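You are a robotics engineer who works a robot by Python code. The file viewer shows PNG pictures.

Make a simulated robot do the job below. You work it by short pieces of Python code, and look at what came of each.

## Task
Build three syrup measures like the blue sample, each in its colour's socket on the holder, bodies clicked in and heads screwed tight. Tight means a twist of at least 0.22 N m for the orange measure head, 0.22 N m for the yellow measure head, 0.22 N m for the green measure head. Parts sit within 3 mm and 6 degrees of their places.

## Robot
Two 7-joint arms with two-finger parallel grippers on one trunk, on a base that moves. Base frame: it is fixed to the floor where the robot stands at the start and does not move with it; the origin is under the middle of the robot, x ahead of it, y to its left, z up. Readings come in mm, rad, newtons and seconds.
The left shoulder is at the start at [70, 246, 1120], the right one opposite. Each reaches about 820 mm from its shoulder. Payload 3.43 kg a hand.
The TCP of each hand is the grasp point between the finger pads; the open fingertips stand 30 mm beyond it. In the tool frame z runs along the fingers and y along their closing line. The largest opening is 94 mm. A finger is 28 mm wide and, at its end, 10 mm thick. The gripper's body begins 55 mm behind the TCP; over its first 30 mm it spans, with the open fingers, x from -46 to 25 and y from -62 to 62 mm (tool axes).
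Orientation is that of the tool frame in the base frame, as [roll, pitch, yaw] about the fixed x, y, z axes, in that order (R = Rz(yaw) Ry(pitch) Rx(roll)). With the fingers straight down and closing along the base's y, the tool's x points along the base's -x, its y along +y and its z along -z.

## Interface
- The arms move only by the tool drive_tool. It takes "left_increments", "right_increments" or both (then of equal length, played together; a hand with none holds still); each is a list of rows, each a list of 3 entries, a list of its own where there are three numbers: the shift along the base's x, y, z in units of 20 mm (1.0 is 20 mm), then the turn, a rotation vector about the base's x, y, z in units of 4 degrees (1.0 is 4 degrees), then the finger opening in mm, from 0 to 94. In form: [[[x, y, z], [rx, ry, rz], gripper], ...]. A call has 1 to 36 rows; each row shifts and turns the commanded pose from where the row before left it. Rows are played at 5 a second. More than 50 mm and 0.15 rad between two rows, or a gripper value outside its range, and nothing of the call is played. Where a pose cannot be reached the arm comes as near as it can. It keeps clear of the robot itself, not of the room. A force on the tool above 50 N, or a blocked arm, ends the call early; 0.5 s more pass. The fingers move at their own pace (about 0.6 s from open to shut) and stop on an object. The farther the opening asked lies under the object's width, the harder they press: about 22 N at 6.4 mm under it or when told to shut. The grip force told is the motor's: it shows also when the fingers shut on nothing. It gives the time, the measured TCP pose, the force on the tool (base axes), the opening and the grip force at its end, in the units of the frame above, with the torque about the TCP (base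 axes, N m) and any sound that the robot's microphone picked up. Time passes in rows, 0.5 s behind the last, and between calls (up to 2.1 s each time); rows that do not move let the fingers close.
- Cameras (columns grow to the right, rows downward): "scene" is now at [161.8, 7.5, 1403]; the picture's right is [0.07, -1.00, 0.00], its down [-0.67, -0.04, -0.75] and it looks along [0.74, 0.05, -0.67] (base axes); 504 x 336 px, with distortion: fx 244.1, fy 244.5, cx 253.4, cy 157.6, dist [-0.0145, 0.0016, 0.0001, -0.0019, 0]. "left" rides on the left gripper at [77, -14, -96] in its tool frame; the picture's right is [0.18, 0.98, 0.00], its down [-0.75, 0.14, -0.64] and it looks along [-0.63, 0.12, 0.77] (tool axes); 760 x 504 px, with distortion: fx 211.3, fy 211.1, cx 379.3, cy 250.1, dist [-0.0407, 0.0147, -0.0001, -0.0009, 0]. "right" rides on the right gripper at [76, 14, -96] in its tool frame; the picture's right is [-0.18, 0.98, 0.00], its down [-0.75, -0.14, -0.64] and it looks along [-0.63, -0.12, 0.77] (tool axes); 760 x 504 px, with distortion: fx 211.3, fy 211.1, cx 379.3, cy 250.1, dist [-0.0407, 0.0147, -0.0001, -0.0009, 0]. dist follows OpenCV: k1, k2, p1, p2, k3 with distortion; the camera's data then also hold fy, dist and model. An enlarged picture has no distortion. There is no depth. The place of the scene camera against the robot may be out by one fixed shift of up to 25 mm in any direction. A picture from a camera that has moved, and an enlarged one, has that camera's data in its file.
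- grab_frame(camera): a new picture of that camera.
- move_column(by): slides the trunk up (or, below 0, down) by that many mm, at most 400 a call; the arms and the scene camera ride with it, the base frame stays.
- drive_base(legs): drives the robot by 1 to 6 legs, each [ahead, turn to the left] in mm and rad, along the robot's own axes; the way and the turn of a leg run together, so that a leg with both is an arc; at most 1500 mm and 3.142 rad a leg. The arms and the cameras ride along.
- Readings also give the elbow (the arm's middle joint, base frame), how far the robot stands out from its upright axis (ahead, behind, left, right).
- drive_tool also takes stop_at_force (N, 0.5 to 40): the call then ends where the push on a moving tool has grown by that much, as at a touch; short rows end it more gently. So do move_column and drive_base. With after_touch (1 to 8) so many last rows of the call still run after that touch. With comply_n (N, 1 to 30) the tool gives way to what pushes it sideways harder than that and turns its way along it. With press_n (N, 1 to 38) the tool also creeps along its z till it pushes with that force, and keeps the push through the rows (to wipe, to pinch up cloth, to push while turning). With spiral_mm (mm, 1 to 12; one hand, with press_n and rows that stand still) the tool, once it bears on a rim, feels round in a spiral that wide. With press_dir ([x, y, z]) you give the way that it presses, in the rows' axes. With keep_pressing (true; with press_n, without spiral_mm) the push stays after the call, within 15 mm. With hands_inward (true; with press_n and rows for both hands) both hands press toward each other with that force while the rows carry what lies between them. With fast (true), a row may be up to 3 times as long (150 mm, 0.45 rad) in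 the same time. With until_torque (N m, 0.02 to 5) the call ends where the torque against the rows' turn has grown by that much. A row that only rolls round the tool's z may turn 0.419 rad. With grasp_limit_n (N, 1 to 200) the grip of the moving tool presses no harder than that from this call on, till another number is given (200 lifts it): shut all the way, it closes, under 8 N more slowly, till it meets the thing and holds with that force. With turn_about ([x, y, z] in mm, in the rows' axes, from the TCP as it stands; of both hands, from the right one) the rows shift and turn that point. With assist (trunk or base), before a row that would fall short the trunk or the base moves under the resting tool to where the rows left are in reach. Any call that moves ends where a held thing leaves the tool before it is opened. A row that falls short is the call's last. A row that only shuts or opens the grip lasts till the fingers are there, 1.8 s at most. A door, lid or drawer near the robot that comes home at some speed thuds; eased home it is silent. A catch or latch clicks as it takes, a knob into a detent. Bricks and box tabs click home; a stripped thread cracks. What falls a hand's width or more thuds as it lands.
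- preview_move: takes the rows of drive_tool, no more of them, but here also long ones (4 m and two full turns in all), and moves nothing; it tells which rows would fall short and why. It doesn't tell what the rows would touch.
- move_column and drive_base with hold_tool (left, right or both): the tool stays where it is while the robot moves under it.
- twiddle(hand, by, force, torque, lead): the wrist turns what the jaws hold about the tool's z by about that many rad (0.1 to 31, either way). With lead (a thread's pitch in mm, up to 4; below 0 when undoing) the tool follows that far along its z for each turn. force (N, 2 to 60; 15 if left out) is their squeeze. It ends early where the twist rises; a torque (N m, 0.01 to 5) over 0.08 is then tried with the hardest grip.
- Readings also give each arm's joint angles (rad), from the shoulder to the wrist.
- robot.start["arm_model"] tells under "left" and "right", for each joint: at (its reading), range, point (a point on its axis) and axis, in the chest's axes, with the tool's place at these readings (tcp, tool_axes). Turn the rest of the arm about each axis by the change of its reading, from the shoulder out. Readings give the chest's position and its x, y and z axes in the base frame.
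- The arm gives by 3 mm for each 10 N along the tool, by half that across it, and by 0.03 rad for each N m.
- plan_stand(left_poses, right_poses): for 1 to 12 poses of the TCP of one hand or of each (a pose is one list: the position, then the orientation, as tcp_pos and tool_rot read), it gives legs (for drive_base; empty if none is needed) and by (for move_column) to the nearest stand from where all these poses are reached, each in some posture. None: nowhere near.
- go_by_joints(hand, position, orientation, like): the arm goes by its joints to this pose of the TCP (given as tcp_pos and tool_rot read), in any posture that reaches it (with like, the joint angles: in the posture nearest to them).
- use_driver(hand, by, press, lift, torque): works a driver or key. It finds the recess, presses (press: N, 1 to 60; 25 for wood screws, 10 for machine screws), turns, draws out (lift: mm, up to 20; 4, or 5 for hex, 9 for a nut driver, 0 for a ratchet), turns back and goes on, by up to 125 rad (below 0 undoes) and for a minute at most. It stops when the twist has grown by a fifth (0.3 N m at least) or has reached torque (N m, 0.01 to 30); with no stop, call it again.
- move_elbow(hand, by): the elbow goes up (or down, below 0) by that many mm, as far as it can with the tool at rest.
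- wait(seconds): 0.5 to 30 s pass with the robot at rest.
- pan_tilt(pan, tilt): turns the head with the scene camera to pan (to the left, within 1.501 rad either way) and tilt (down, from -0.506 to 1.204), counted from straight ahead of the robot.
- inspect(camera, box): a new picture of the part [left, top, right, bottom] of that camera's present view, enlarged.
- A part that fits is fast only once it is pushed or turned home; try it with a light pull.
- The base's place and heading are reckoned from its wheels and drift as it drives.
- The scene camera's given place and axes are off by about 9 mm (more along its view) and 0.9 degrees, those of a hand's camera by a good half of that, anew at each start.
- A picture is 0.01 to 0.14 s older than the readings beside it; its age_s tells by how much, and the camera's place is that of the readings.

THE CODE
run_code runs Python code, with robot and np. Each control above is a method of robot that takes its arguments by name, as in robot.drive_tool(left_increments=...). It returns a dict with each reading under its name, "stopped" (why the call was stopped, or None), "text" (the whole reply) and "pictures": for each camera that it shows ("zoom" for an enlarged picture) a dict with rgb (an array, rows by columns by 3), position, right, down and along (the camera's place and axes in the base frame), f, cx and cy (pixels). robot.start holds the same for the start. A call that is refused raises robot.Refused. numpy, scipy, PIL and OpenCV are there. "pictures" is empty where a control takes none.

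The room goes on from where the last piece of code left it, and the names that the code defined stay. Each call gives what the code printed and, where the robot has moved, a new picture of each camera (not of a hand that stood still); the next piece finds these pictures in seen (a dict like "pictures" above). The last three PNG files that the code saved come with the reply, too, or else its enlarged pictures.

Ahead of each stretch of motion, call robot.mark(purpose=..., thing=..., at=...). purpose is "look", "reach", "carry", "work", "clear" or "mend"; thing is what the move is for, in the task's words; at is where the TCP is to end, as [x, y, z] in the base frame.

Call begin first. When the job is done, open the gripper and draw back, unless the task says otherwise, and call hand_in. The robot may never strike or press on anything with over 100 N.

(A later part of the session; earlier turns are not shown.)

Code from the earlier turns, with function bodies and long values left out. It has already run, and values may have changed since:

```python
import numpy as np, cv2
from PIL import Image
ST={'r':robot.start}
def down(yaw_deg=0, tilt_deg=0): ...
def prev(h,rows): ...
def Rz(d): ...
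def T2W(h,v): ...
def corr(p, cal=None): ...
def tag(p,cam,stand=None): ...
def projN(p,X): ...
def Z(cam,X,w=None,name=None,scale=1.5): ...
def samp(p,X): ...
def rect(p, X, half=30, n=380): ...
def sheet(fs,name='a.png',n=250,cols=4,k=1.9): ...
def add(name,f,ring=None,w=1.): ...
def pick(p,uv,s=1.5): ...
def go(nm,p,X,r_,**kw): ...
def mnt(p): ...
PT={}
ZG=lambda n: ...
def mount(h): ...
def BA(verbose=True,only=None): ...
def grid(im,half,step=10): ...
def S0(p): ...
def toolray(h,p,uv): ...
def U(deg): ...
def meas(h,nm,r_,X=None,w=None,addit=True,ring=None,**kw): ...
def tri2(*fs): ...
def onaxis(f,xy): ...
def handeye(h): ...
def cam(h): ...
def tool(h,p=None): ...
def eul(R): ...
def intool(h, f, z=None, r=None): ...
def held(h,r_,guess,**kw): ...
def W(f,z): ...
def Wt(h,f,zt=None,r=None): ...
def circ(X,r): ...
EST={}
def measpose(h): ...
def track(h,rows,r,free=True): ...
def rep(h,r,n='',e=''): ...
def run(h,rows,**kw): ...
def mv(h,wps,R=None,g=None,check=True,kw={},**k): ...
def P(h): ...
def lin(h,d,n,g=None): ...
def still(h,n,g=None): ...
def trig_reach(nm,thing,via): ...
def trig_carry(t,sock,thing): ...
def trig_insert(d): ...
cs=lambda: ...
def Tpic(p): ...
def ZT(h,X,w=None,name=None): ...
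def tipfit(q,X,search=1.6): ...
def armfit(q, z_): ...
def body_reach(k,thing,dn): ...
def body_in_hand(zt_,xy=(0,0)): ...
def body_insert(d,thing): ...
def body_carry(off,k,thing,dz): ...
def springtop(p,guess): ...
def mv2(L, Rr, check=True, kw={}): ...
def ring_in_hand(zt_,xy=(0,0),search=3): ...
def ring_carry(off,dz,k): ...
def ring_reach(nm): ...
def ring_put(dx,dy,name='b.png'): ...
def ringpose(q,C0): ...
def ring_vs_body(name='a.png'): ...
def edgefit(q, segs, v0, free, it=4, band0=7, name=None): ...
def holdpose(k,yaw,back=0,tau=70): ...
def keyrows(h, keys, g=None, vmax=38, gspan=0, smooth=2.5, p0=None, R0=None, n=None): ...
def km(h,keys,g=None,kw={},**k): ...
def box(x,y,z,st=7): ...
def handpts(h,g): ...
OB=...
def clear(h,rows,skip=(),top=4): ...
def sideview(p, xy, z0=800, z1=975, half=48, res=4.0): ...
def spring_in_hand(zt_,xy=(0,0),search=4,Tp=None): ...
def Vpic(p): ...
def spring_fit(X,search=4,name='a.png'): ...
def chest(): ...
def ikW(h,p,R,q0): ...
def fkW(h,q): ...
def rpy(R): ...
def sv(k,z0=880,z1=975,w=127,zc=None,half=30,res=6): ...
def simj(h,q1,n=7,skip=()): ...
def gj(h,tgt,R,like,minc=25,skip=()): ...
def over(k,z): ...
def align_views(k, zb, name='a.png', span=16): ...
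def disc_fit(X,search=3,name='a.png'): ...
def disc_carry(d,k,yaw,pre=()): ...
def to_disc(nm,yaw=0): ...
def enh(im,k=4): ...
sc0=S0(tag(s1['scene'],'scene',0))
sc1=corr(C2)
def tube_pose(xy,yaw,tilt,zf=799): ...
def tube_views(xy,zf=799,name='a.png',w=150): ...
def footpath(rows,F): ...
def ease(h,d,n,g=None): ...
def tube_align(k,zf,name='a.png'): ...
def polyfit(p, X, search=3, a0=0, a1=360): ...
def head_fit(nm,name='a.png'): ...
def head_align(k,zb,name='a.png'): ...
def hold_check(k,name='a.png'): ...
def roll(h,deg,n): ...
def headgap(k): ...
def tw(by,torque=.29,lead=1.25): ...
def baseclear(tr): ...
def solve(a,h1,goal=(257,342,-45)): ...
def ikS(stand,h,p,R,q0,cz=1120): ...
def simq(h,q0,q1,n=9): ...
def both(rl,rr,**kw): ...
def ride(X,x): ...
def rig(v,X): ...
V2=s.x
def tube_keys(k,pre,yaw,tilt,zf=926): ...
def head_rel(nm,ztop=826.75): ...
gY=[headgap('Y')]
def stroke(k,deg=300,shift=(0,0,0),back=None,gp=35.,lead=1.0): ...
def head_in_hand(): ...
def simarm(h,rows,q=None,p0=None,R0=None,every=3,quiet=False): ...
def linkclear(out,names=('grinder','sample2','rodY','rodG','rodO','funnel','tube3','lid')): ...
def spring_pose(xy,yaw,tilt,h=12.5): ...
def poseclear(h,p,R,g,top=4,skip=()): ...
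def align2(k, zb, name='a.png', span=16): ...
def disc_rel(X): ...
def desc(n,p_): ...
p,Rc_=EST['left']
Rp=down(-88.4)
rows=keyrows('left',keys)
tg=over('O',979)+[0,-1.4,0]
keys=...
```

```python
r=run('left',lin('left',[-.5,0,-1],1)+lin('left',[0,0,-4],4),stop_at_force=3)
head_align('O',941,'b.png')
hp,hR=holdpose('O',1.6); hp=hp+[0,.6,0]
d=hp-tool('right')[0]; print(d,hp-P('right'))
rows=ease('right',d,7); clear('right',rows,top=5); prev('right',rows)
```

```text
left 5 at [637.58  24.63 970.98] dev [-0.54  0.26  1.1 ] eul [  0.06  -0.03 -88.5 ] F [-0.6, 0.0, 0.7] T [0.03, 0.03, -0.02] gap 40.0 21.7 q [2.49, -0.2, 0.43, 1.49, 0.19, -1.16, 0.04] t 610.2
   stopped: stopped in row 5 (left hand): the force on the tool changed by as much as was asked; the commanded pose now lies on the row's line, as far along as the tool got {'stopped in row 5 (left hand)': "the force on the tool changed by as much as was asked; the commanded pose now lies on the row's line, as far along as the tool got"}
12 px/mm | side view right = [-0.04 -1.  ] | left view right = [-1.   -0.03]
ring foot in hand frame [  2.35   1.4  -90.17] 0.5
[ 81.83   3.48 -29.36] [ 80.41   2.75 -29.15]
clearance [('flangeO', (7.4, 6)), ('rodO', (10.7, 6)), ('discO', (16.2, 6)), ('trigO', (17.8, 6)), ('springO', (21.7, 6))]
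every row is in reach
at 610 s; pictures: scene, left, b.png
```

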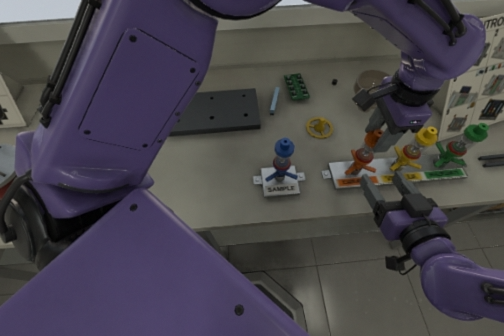

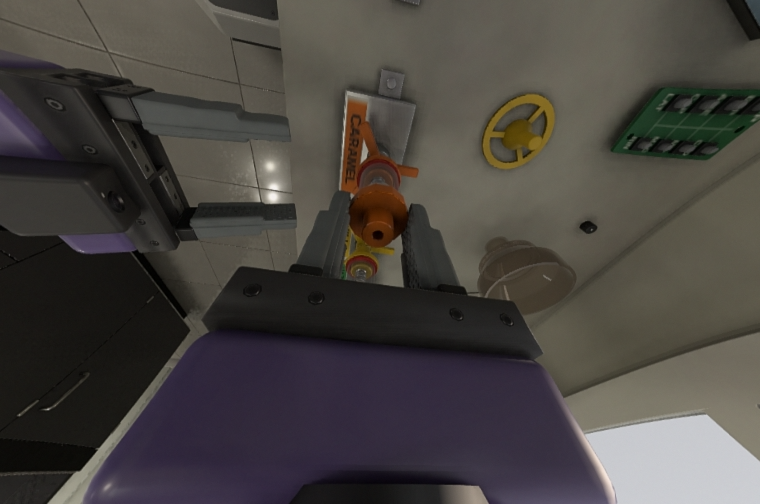

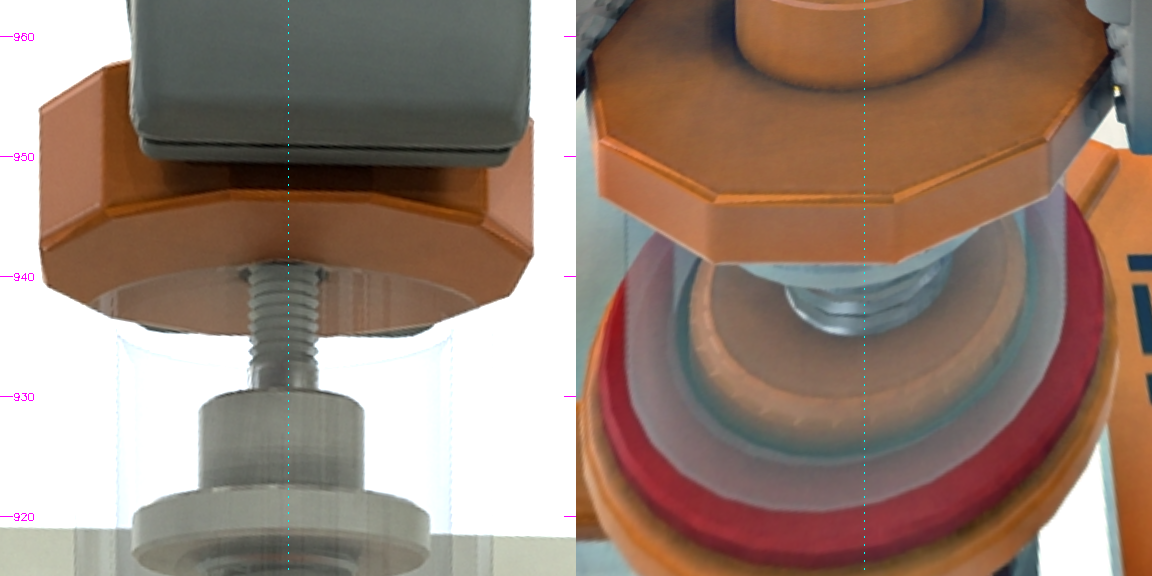

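```python
robot.mark(purpose='reach',thing='orange body',at=hp.tolist())
r=run('right',ease('right',[81,3.3,-29],7))
hold_check('O'); print(r['left_ft_force'],r['left_tcp_pos'])
z=Z('left',np.r_[PT['sockO'][:2],838],w=200)
Image.fromarray(grid(rect(z,np.r_[PT['sockO'][:2],842],60,600),60,10)).save('b.png')
```

```text
right 7 at [619.6   26.6  888.27] dev [ 0.83  0.96 -0.95] eul [  0.46 -69.95   1.27] F [0.1, -0.3, 0.3] T [-0.01, 0.03, 0.01] gap 60.3 0.0 q [2.06, 0.23, 0.57, 2.06, -0.65, 0.96, -0.81] t 612.1
expected in hand frame [ -1.12  -1.95 -19.92]
8 px/mm, right = [ 0.03 -1.  ]
[-0.1, -0.2, 0.8] [636.6, 24.3, 970.5]
at 612 s; pictures: scene, right, a.png, b.png
```

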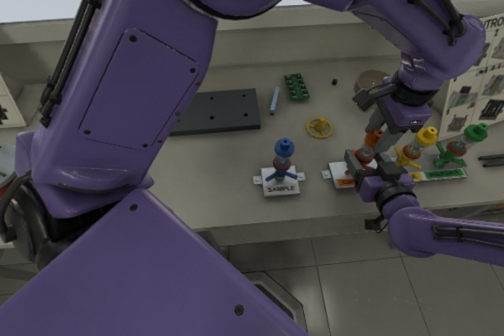

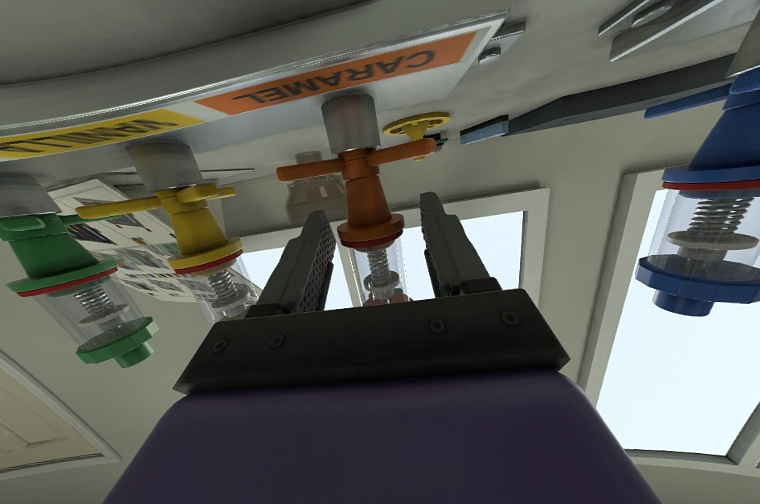

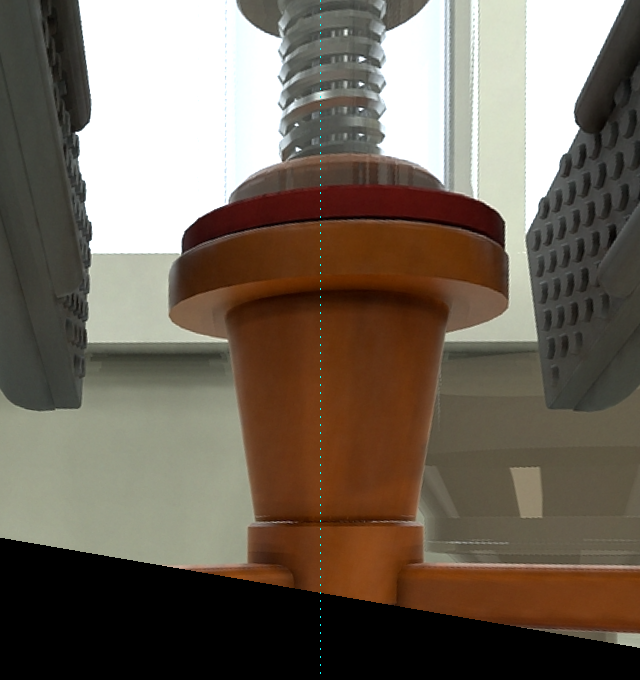

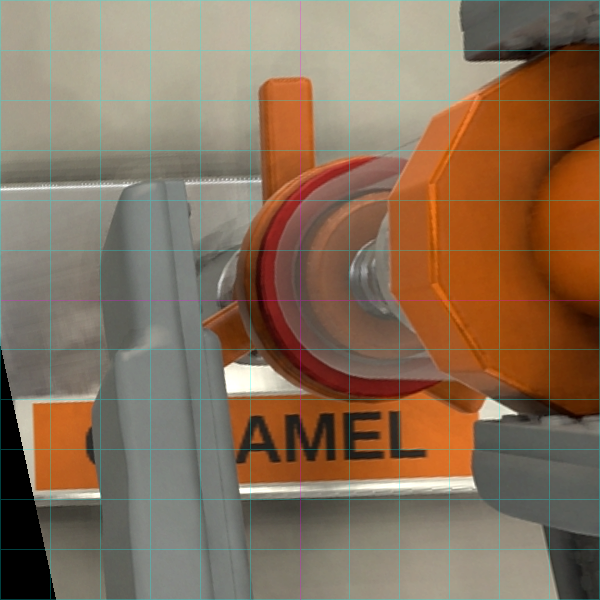

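```python
robot.mark(purpose='work',thing='orange body',at=P('right').tolist())
r=run('right',lin('right',[0,-2.4,0],2)+still('right',3,0))
gO=[headgap('O')]
print(r['left_ft_force'],r['left_torque'])
rows=roll('left',170,10); prev('left',rows); clear('left',rows,skip=('rodO',))
robot.mark(purpose='work',thing='orange measure head',at=P('left').tolist())
r=run('left',rows,press_n=3,turn_about=[0,1.5,0]); print(r['left_elbow'],r['right_ft_force'],r['right_torque'])
gO.append(headgap('O')); Image.fromarray(np.vstack([g_[:230] for g_ in gO])).resize((672,345*len(gO))).save('a.png')
```

```text
right 5 at [619.2   24.78 888.15] dev [-1.02  1.46 -0.3 ] eul [  0.43 -69.95   1.38] F [0.5, 4.1, 0.9] T [0.02, -0.01, 0.08] gap 40.3 22.1 q [2.06, 0.23, 0.57, 2.06, -0.66, 0.96, -0.8] t 613.5
   stopped: None {'right_mean force': [0.32, 4.14, -0.13]}
[-0.7, -1.9, 0.5] [-0.04, 0.09, -0.03]
every row is in reach
clearance [('discO', (21.0, 9)), ('springO', (26.0, 9)), ('other', (36.0, 3)), ('flangeO', (50.0, 9))]
left 10 at [636.33  26.13 972.18] dev [-1.26  1.5   1.19] eul [  0.11   0.01 101.49] F [-0.3, -2.9, 2.4] T [-0.16, 0.08, 0.03] gap 40.0 21.8 q [2.13, 0.24, 1.0, 1.5, -0.54, -1.48, -2.35] t 616.1
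[666.6, 347.6, 1253.0] [1.3, 4.9, 0.2] [0.12, -0.01, 0.02]
at 616 s; pictures: scene, right, left, a.png
```

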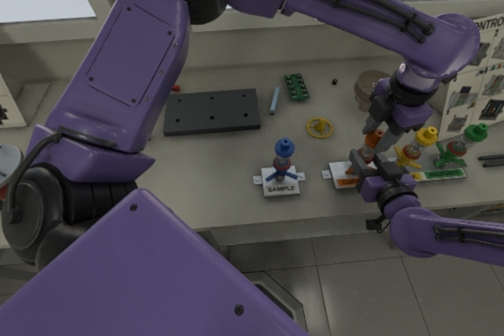

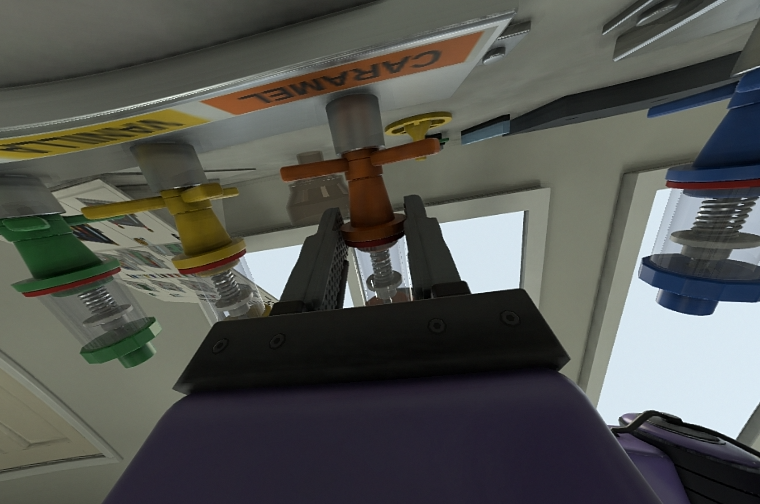

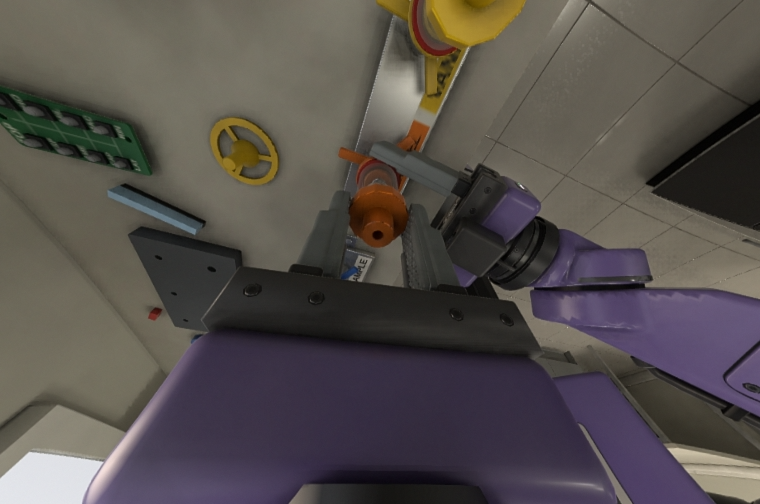

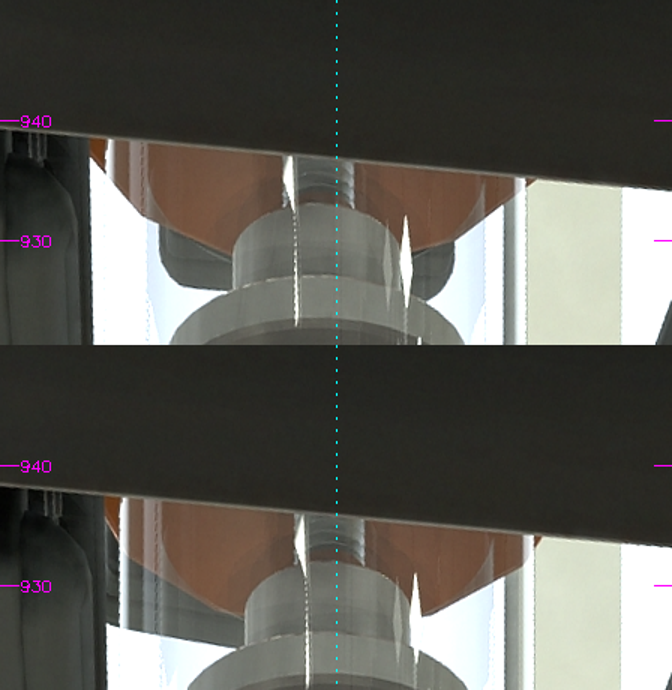

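```python
r=stroke('O',300,shift=(.5,-1.8,0))
head_in_hand()
gO.append(headgap('O')); Image.fromarray(np.vstack([g_[:230] for g_ in gO])).resize((672,345*len(gO))).save('a.png')
```

```text
left 19 at [636.8   24.95 971.11] dev [-0.08  1.55 -2.66] eul [ 0.08 -0.02 41.57] F [-0.9, -0.8, -0.3] T [0.0, 0.07, -0.01] gap 40.0 17.6 q [2.5, -0.22, 0.42, 1.5, 0.21, -1.15, 2.29] t 620.8
   stopped: None {'left_mean force': [0.22, -0.56, 0.05]}
   elbow [540.5, 303.3, 1323.6]
left 16 at [636.91  25.44 970.01] dev [ 0.29  1.22 -0.69] eul [  0.12   0.04 101.57] F [-0.8, -1.3, -0.2] T [-0.02, 0.19, 0.03] gap 40.0 17.5 q [1.77, 0.36, 1.46, 1.5, -0.79, -1.86, -2.06] t 624.5
   elbow [704.4, 354.0, 1162.4] right [0.4, 3.8, -0.7] [0.1, -0.03, 0.0]
hole [ 0.96  0.18 -4.7 ] 3.41 foot [ -2.7    0.21 -32.5 ] flat 9.6
at 625 s; pictures: scene, a.png
```

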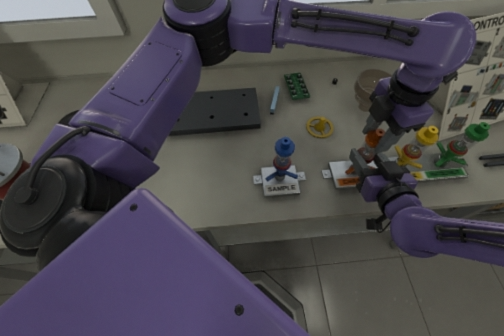

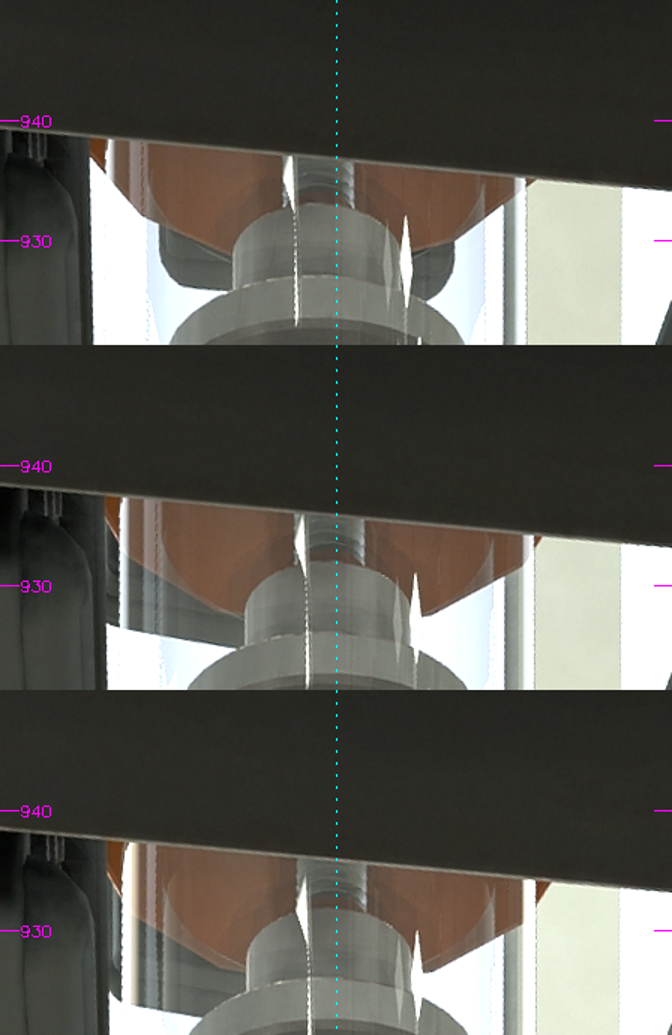

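```python
r=stroke('O',330,shift=(0,0,0))
head_in_hand()
gO.append(headgap('O')); Image.fromarray(np.vstack([g_[:230] for g_ in gO[-2:]+[gY[-1]]])).resize((672,1035)).save('a.png')
```

```text
left 21 at [637.14  25.9  969.43] dev [ 0.56  1.16 -1.43] eul [ 0.05  0.02 71.63] F [0.9, -0.8, 0.0] T [-0.01, 0.0, 0.01] gap 40.0 17.7 q [2.52, -0.27, 0.37, 1.5, 0.29, -1.14, 2.75] t 629.7
   stopped: None {'left_mean force': [-0.08, -0.88, 0.39]}
   elbow [525.3, 299.5, 1323.2]
left 17 at [636.99  25.78 968.09] dev [-0.38 -0.3  -1.06] eul [  0.13   0.05 101.64] F [-0.4, -0.3, 1.8] T [-0.04, -0.06, 0.04] gap 40.0 16.8 q [1.72, 0.36, 1.5, 1.5, -0.82, -1.9, -2.03] t 633.6
   elbow [710.3, 354.8, 1155.2] right [-0.9, 1.3, -0.8] [0.23, -0.01, -0.02]
hole [ 0.9   0.26 -4.7 ] 3.43 foot [ -2.21   0.25 -32.5 ] flat 9.8
at 634 s; pictures: scene, a.png
```

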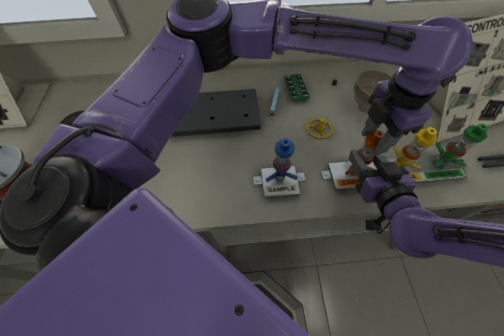

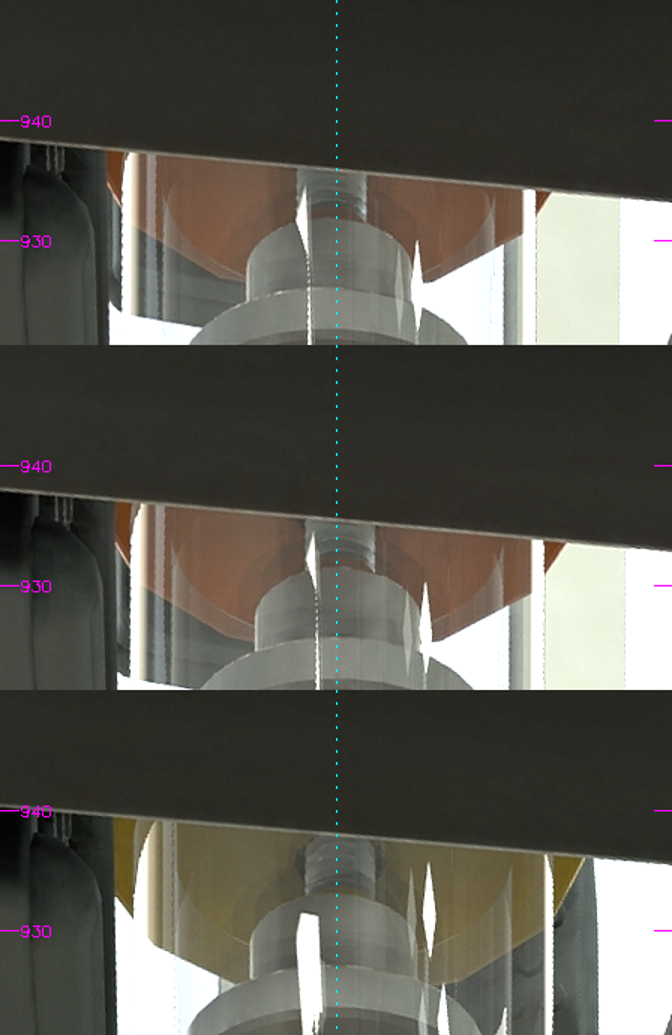

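```python
r=stroke('O',330,shift=(0,0,.6))
head_in_hand()
gO.append(headgap('O')); Image.fromarray(np.vstack([g_[:230] for g_ in gO[-2:]+[gY[-1]]])).resize((672,1035)).save('a.png')
```

```text
left 21 at [637.3   25.56 968.39] dev [ 0.78 -0.55 -0.76] eul [ 0.12  0.03 71.66] F [-1.3, -0.2, 0.5] T [0.01, 0.04, -0.04] gap 40.0 16.9 q [2.51, -0.26, 0.37, 1.5, 0.29, -1.14, 2.76] t 639.0
   stopped: None {'left_mean force': [-0.7, 0.29, 0.37]}
   elbow [530.3, 294.3, 1320.3]
left 17 at [636.89  25.32 967.32] dev [-1.01 -0.61 -0.38] eul [  0.16   0.08 101.68] F [-1.0, 0.5, 2.6] T [-0.08, 0.05, 0.04] gap 40.0 17.2 q [1.72, 0.36, 1.5, 1.5, -0.82, -1.89, -2.04] t 642.8
   elbow [709.2, 355.6, 1155.2] right [-0.1, 2.7, -0.1] [0.25, -0.01, 0.02]
hole [ 1.15  0.26 -4.7 ] 3.44 foot [ -2.78   0.25 -32.5 ] flat 9.8
at 643 s; pictures: scene, a.png
```

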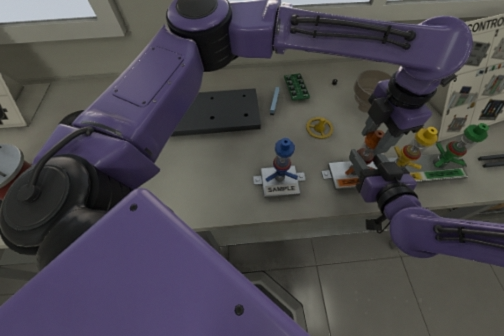

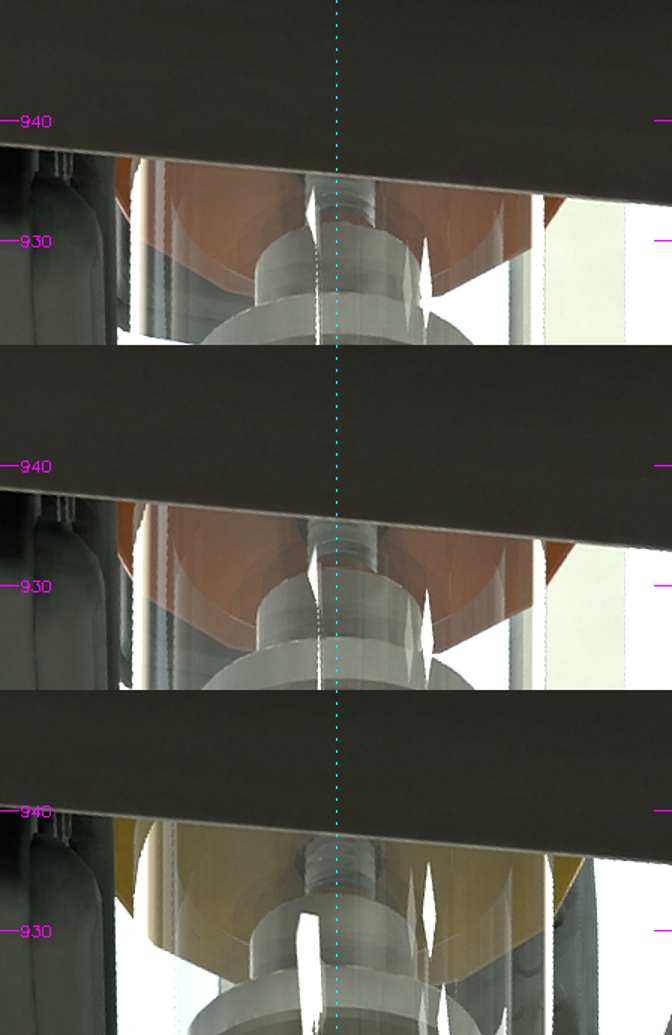

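```python
r=tw(9,torque=.29,lead=1.0); print(r['text'][-220:])
gO.append(headgap('O')); Image.fromarray(np.vstack([g_[:230] for g_ in gO[-2:]+[gY[-1]]])).resize((672,1035)).save('a.png')
```

```text
left  at [637.69  23.93 965.73] dev  eul [   0.36   -0.17 -177.71] F [-0.1, 0.5, -0.3] T [0.0, 0.0, -0.01] gap 61.4 0.0 q [2.07, 0.26, 1.06, 1.5, -0.6, -1.51, -0.9] t 675.5
   stopped: the twist at the wrist rose to the torque asked for {'left_mean force': [-0.03, -0.01, 0.13], 'fingers rolled': 5.637, 'strokes': 4}
   right [-0.3, 2.6, 0.1] [0.19, -0.03, 0.05] 40.2 elbow [676.6, 347.7, 1237.7]
14.5]
chest axes: [[0.7431, -0.6692, 0.0001], [0.6692, 0.7431, -0.0004], [0.0002, 0.0004, 1.0]]
head pan, tilt: [0.679, 1.021]
fingers rolled: 5.637
strokes: 4
stopped: the twist at the wrist rose to the torque asked for
at 676 s; pictures: scene, left, a.png
```

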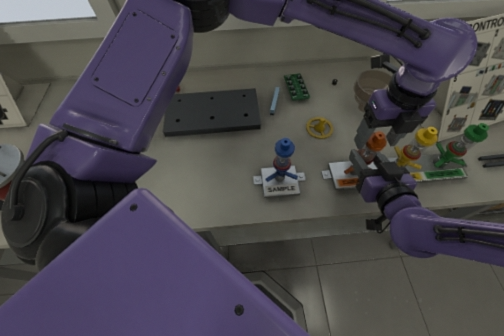

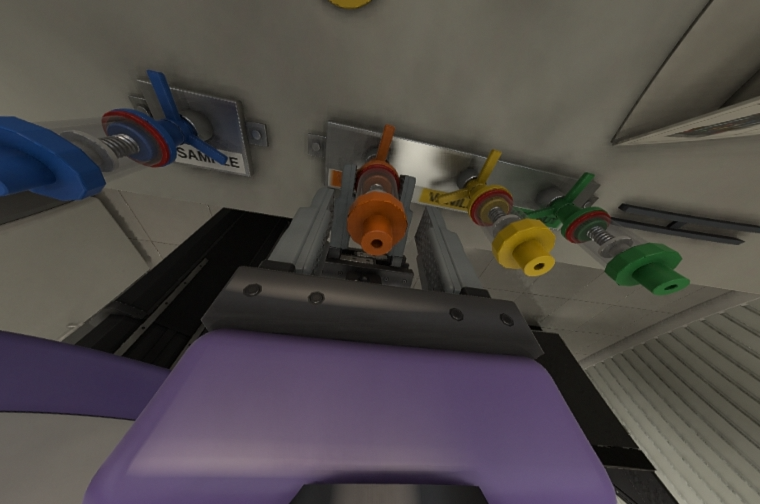

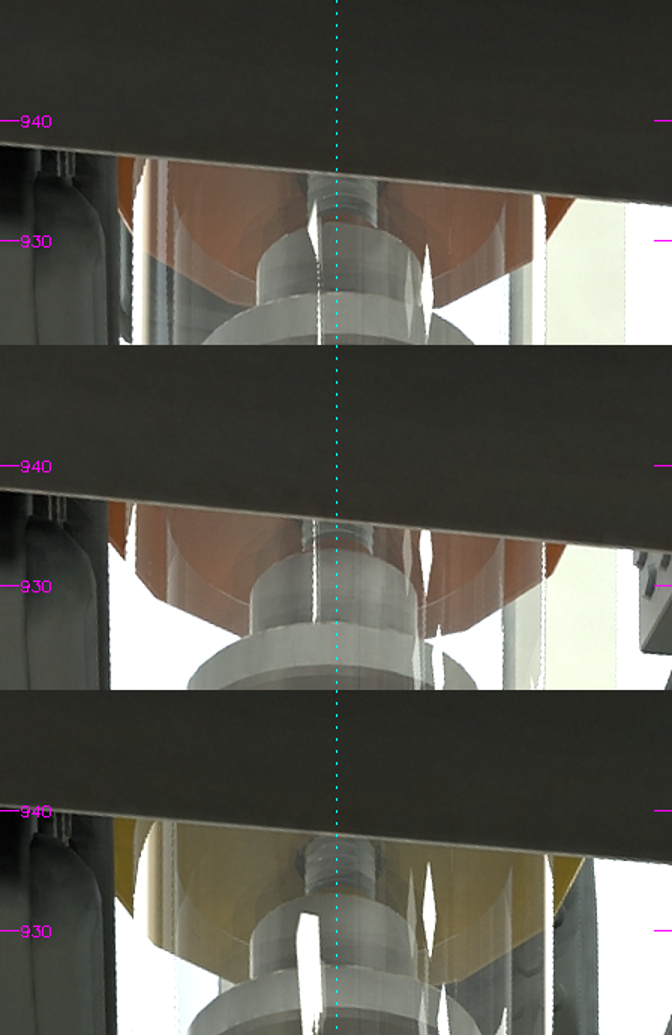

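```python
ims=[]
for nm,xy in [('S',np.array(OB['sample2'][:2]))]+[(k_,PT['sock'+k_][:2]) for k_ in 'OYG']:
    z=Z('left',np.r_[xy+[20,0],842],w=150); ims.append(grid(rect(z,np.r_[xy+[15,0],846],45,450),45,10))
Image.fromarray(np.vstack([np.hstack(ims[:2]),np.hstack(ims[2:])])).save('a.png')
OB['rodO']=(*PT['sockO'][:2],23,964)
pR,RR=EST['right']; pL,RL=EST['left']
kL=[(pL+[0,0,65],RL),(np.array([690,70,1075.]),down(-165)),(np.array([740,130,1095.]),down(-150))]
kR=[(pR-RR[:,2]*80,RR),(np.array([490,-25,950.]),down(1.6,62)),(np.array([455,-70,975.]),down(1.6,55))]
rl=keyrows('left',kL,61,vmax=24); rr=still('right',2,60)+keyrows('right',kR,60,vmax=24); n=max(len(rl),len(rr)); rl+=still('left',n-len(rl),61); rr+=still('right',n-len(rr),60)
print(n); print(robot.preview_move(left_increments=rl,right_increments=rr)['text']); clear('left',rl); clear('right',rr); o=simarm('right',rr); o=simarm('left',rl)
```

```text
14
every row is in reach
clearance [('rodO', (5.7, 2)), ('discO', (23.5, 0)), ('springO', (30.9, 0)), ('other', (36.2, 0))]
clearance [('rodO', (6.8, 3)), ('flangeO', (8.9, 2)), ('discO', (17.3, 3)), ('trigO', (17.6, 0))]
0 [619.  25. 888.] [ 2.06  0.24  0.56  2.07 -0.66  0.96 -0.8 ] 0.0 elbow [ 281.  -95. 1226.]
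3 [602.  24. 894.] [ 2.09  0.28  0.54  2.13 -0.68  0.98 -0.81] 0.0 elbow [ 270.  -99. 1234.]
6 [540.  16. 919.] [ 2.26  0.43  0.43  2.36 -0.74  0.99 -0.83] 0.0 elbow [ 216. -109. 1264.]
9 [492. -25. 949.] [ 2.55  0.66  0.26  2.46 -0.67  0.61 -0.76] 2.1 elbow [ 122. -109. 1292.]
12 [458. -67. 973.] [ 2.84  0.87  0.08  2.46 -0.26  0.19 -1.03] 0.9 elbow [  38.  -98. 1287.]
13 [455. -70. 975.] [ 2.86  0.86  0.06  2.46 -0.25  0.17 -1.03] 0.1 elbow [  34.  -95. 1289.]
0 [638.  24. 970.] [ 2.07  0.25  1.06  1.48 -0.59 -1.52 -0.9 ] 0.0 elbow [ 674.  349. 1240.]
3 [ 641.   26. 1022.] [ 2.15  0.26  1.09  1.45 -0.47 -1.64 -0.88] 0.0 elbow [ 667.  359. 1261.]
6 [ 676.   58. 1063.] [ 2.25  0.36  1.05  1.47 -0.38 -1.72 -0.79] 0.0 elbow [ 671.  393. 1280.]
9 [ 718.  104. 1086.] [ 2.35  0.48  0.97  1.51 -0.34 -1.77 -0.67] 0.0 elbow [ 677.  436. 1290.]
12 [ 740.  130. 1095.] [ 2.4   0.55  0.92  1.54 -0.32 -1.8  -0.6 ] 0.0 elbow [ 679.  460. 1293.]
13 [ 740.  130. 1095.] [ 2.4   0.55  0.92  1.54 -0.32 -1.8  -0.6 ] 0.0 elbow [ 679.  460. 1293.]
at 676 s; pictures: scene, a.png
```

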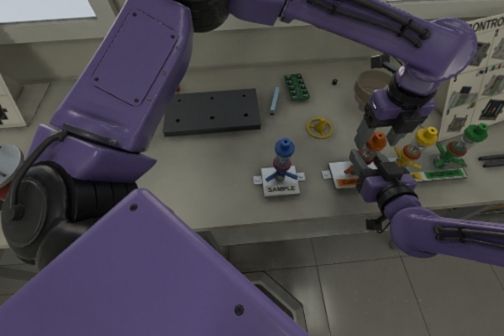

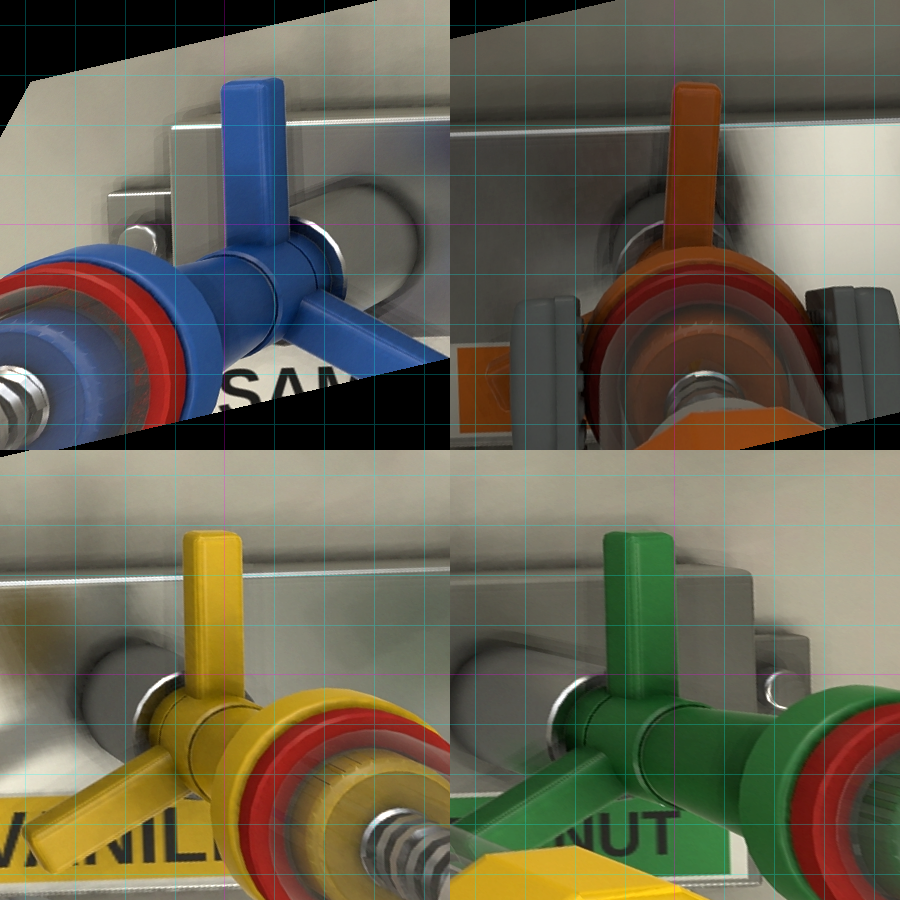

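```python
def armyaw(p_,xy,z_=844,x0=18,x1=39,y0=0):
    xs=np.arange(x0,x1,.5); ys=np.arange(-12,12,.05)+y0; G=np.stack(np.broadcast_arrays(xy[0]+xs[:,None],xy[1]+ys[None,:],z_),-1)
    I=np.nan_to_num(samp(p_,G)).astype(float); sat=(I.max(-1)-I.min(-1))/(I.max(-1)+8); m=sat>.45
    lo=np.array([ys[r_].min() for r_ in m]); hi=np.array([ys[r_].max() for r_ in m])
    return [round(float(np.degrees(np.arctan(np.polyfit(xs,e_,1)[0]))),1) for e_ in(lo,hi)]
for nm,xy,y0 in [('S',np.array(OB['sample2'][:2]),-5)]+[(k_,PT['sock'+k_][:2],y0) for k_,y0 in zip('OYG',(-3,2,6))]:
    z=Z('left',np.r_[xy+[28,0],842],w=127); print(nm,armyaw(z,xy,846,16,40,y0))
Image.fromarray(np.hstack([sv(k_,812,868,w=200,half=46,res=6) for k_ in 'OY'])).save('a.png')
r=ST['r']; print(r['right_ft_force'],r['right_mean force'],r['right_torque'],P('right'),tool('right')[0])
```

```text
S [2.5, 2.4]
O [-3.4, -3.6]
Y [0.8, 1.1]
G [1.4, 1.5]
[-0.3, 2.6, 0.1] [0.5, 3.25, 0.04] [0.19, -0.03, 0.05] [619.2   24.78 888.15] [620.12  25.55 887.98]
at 676 s; pictures: a.png
```

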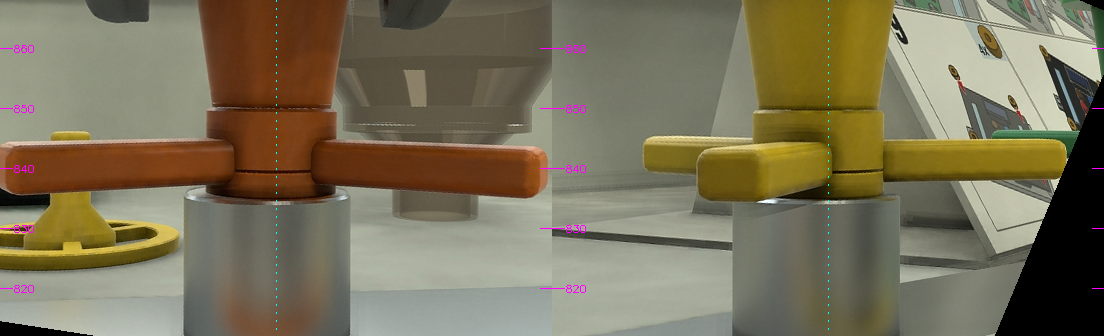

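```python
robot.mark(purpose='work',thing='orange measure',at=(P('right')+[0,-1,0]).tolist())
rows=[[[0,.7/20*w,0],[0,0,5.3/4*w],0.] for w in(.3,.4,.3)]
r=run('right',rows,turn_about=[18.2,.8,0]); print(r['right_ft_force'])
xy=PT['sockO'][:2]; z=Z('left',np.r_[xy+[28,0],842],w=127); print(armyaw(z,xy,846,16,40,-2))
Image.fromarray(grid(rect(z,np.r_[xy+[15,0],846],45,450),45,10)).save('a.png')
```

```text
right 3 at [619.62  24.44 888.13] dev [ 1.07 -2.61 -0.07] eul [  0.77 -69.95   6.33] F [-1.1, 1.9, 0.6] T [0.1, -0.02, 0.05] gap 40.2 21.7 q [2.04, 0.29, 0.57, 2.03, -0.79, 0.85, -0.72] t 676.5
[-1.1, 1.9, 0.6]
[1.9, 1.7]
at 677 s; pictures: scene, right, a.png
```

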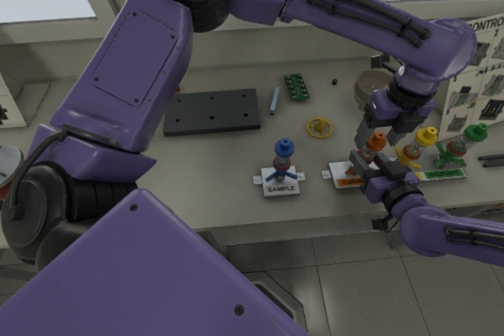

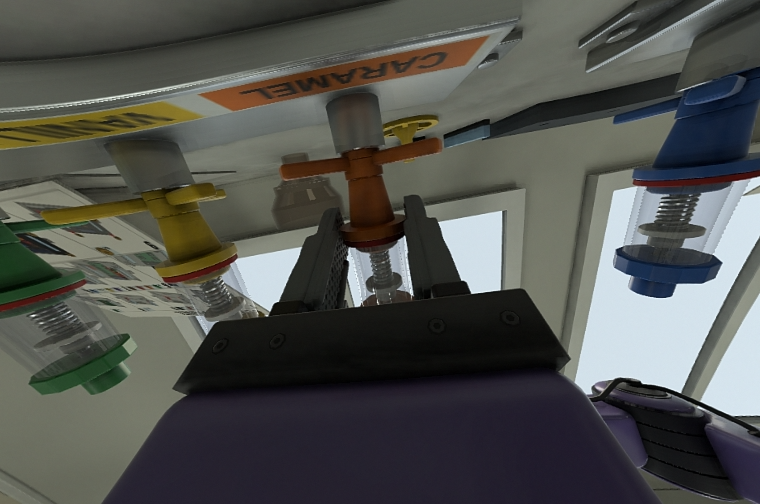

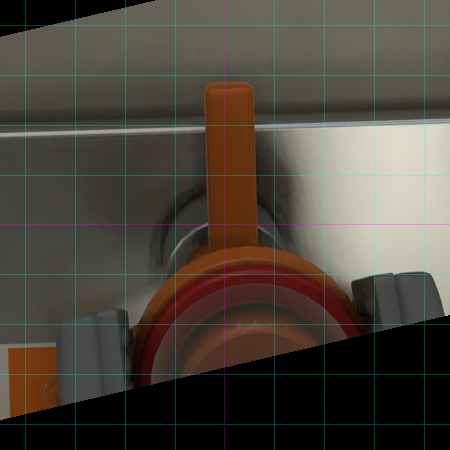

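```python
pR,RR=EST['right']; pL,RL=EST['left']
kL=[(pL+[0,0,65],RL),(np.array([690,70,1075.]),down(-172)),(np.array([740,115,1095.]),down(-165))]
kR=[(pR-RR[:,2]*80,RR),(np.array([488,-22,950.]),down(4,62))]
rl=keyrows('left',kL,61,vmax=24); rr=still('right',3,60)+keyrows('right',kR,60,vmax=22); n=max(len(rl),len(rr)); rl+=still('left',n-len(rl),61); rr+=still('right',n-len(rr),60)
t=robot.preview_move(left_increments=rl,right_increments=rr)['text']; print(n,t); assert t.startswith('every'); assert clear('left',rl)>3 and clear('right',rr)>3
robot.mark(purpose='clear',thing='orange measure',at=[488,-22,950])
r=both(rl,rr)
ims=[]
for xy in [np.array(OB['sample2'][:2])]+[PT['sock'+k_][:2] for k_ in 'OYG']:
    p_=Z('right',np.r_[xy,898],w=300); ims.append(sideview(p_,xy,815,978,30,5))
Image.fromarray(np.hstack(ims)).save('a.png')
```

```text
13 every row is in reach
clearance [('rodO', (5.7, 2)), ('discO', (23.5, 0)), ('springO', (30.9, 0)), ('other', (36.6, 1))]
clearance [('rodO', (5.9, 4)), ('flangeO', (7.6, 4)), ('discO', (16.4, 4)), ('trigO', (17.5, 0))]
left 13 at [ 739.73  114.16 1094.88] dev [-0.68 -2.1  -0.3 ] eul [  -0.08    0.08 -165.1 ] F [-0.2, -0.3, 0.1] T [-0.01, -0.03, 0.01] gap 61.4 0.0 q [2.33, 0.54, 1.0, 1.49, -0.35, -1.86, -0.82] t 679.9
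right 13 at [487.8  -23.38 950.61] dev [-0.49 -3.45  1.54] eul [  0.01 -61.95   4.01] F [0.4, -0.4, 0.7] T [0.01, -0.04, 0.01] gap 60.4 0.1 q [2.59, 0.62, 0.22, 2.47, -0.79, 0.59, -0.64] t 679.9
elbows [682.8, 445.0, 1281.7] [122.0, -103.3, 1301.5] [587.0, 272.0, 453.0, 483.0]
at 680 s; pictures: scene, right, left, a.png
```

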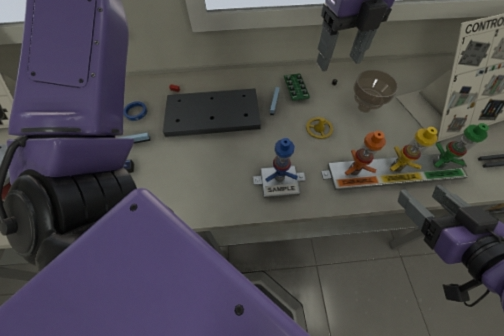

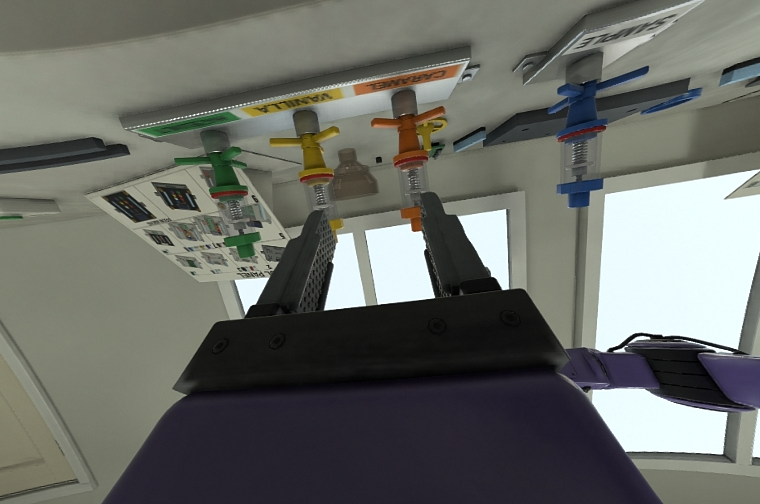

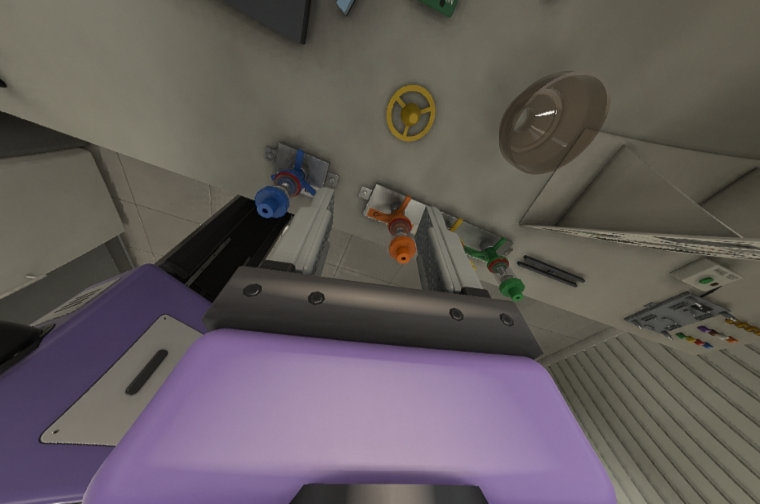

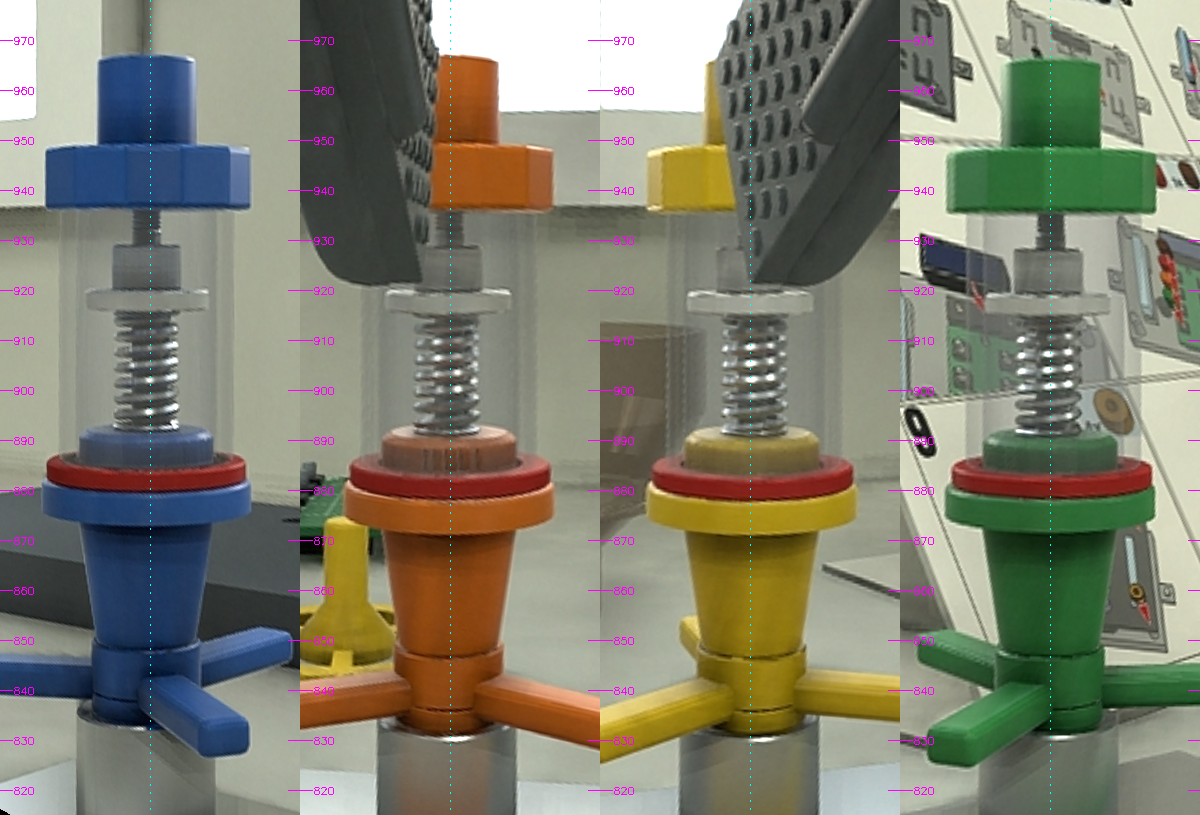

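```python
ims=[]
for nm,xy in [('S',np.array(OB['sample2'][:2]))]+[(k_,PT['sock'+k_][:2]) for k_ in 'OYG']:
    z=Z('scene',np.r_[xy,850],w=84); ims.append(grid(rect(z,np.r_[xy,845],55,300),55,10))
Image.fromarray(np.hstack(ims)).save('a.png')
xy=PT['sockO'][:2]; z=Z('left',np.r_[xy+[28,0],842],w=127); print('orange',armyaw(z,xy,846,18,39,0))
now=tag(robot.grab_frame(camera='scene')['pictures']['scene'],'scene')
def top(p_,tf=None):
    xs=np.arange(1100,500,-1.6); ys=np.arange(1100,-700,-1.6); G=np.stack(np.broadcast_arrays(xs[:,None],ys[None,:],803.),-1).astype(float)
    if tf: G[...,:2]=tf(G[...,:2].reshape(-1,2)).reshape(G.shape[0],G.shape[1],2)
    return np.clip(np.nan_to_num(samp(p_,G))*1.4,0,255).astype(np.uint8)
Image.fromarray(np.vstack([top(sc0),top(sc1),top(now,lambda X:rig(V2,X))])).save('b.png')
print(robot.wait.__doc__ if False else ST['r']['left_finger_gap'],ST['r']['right_finger_gap'])
```

```text
orange [2.0, 1.3]
61.4 60.4
at 680 s; pictures: a.png, b.png
```

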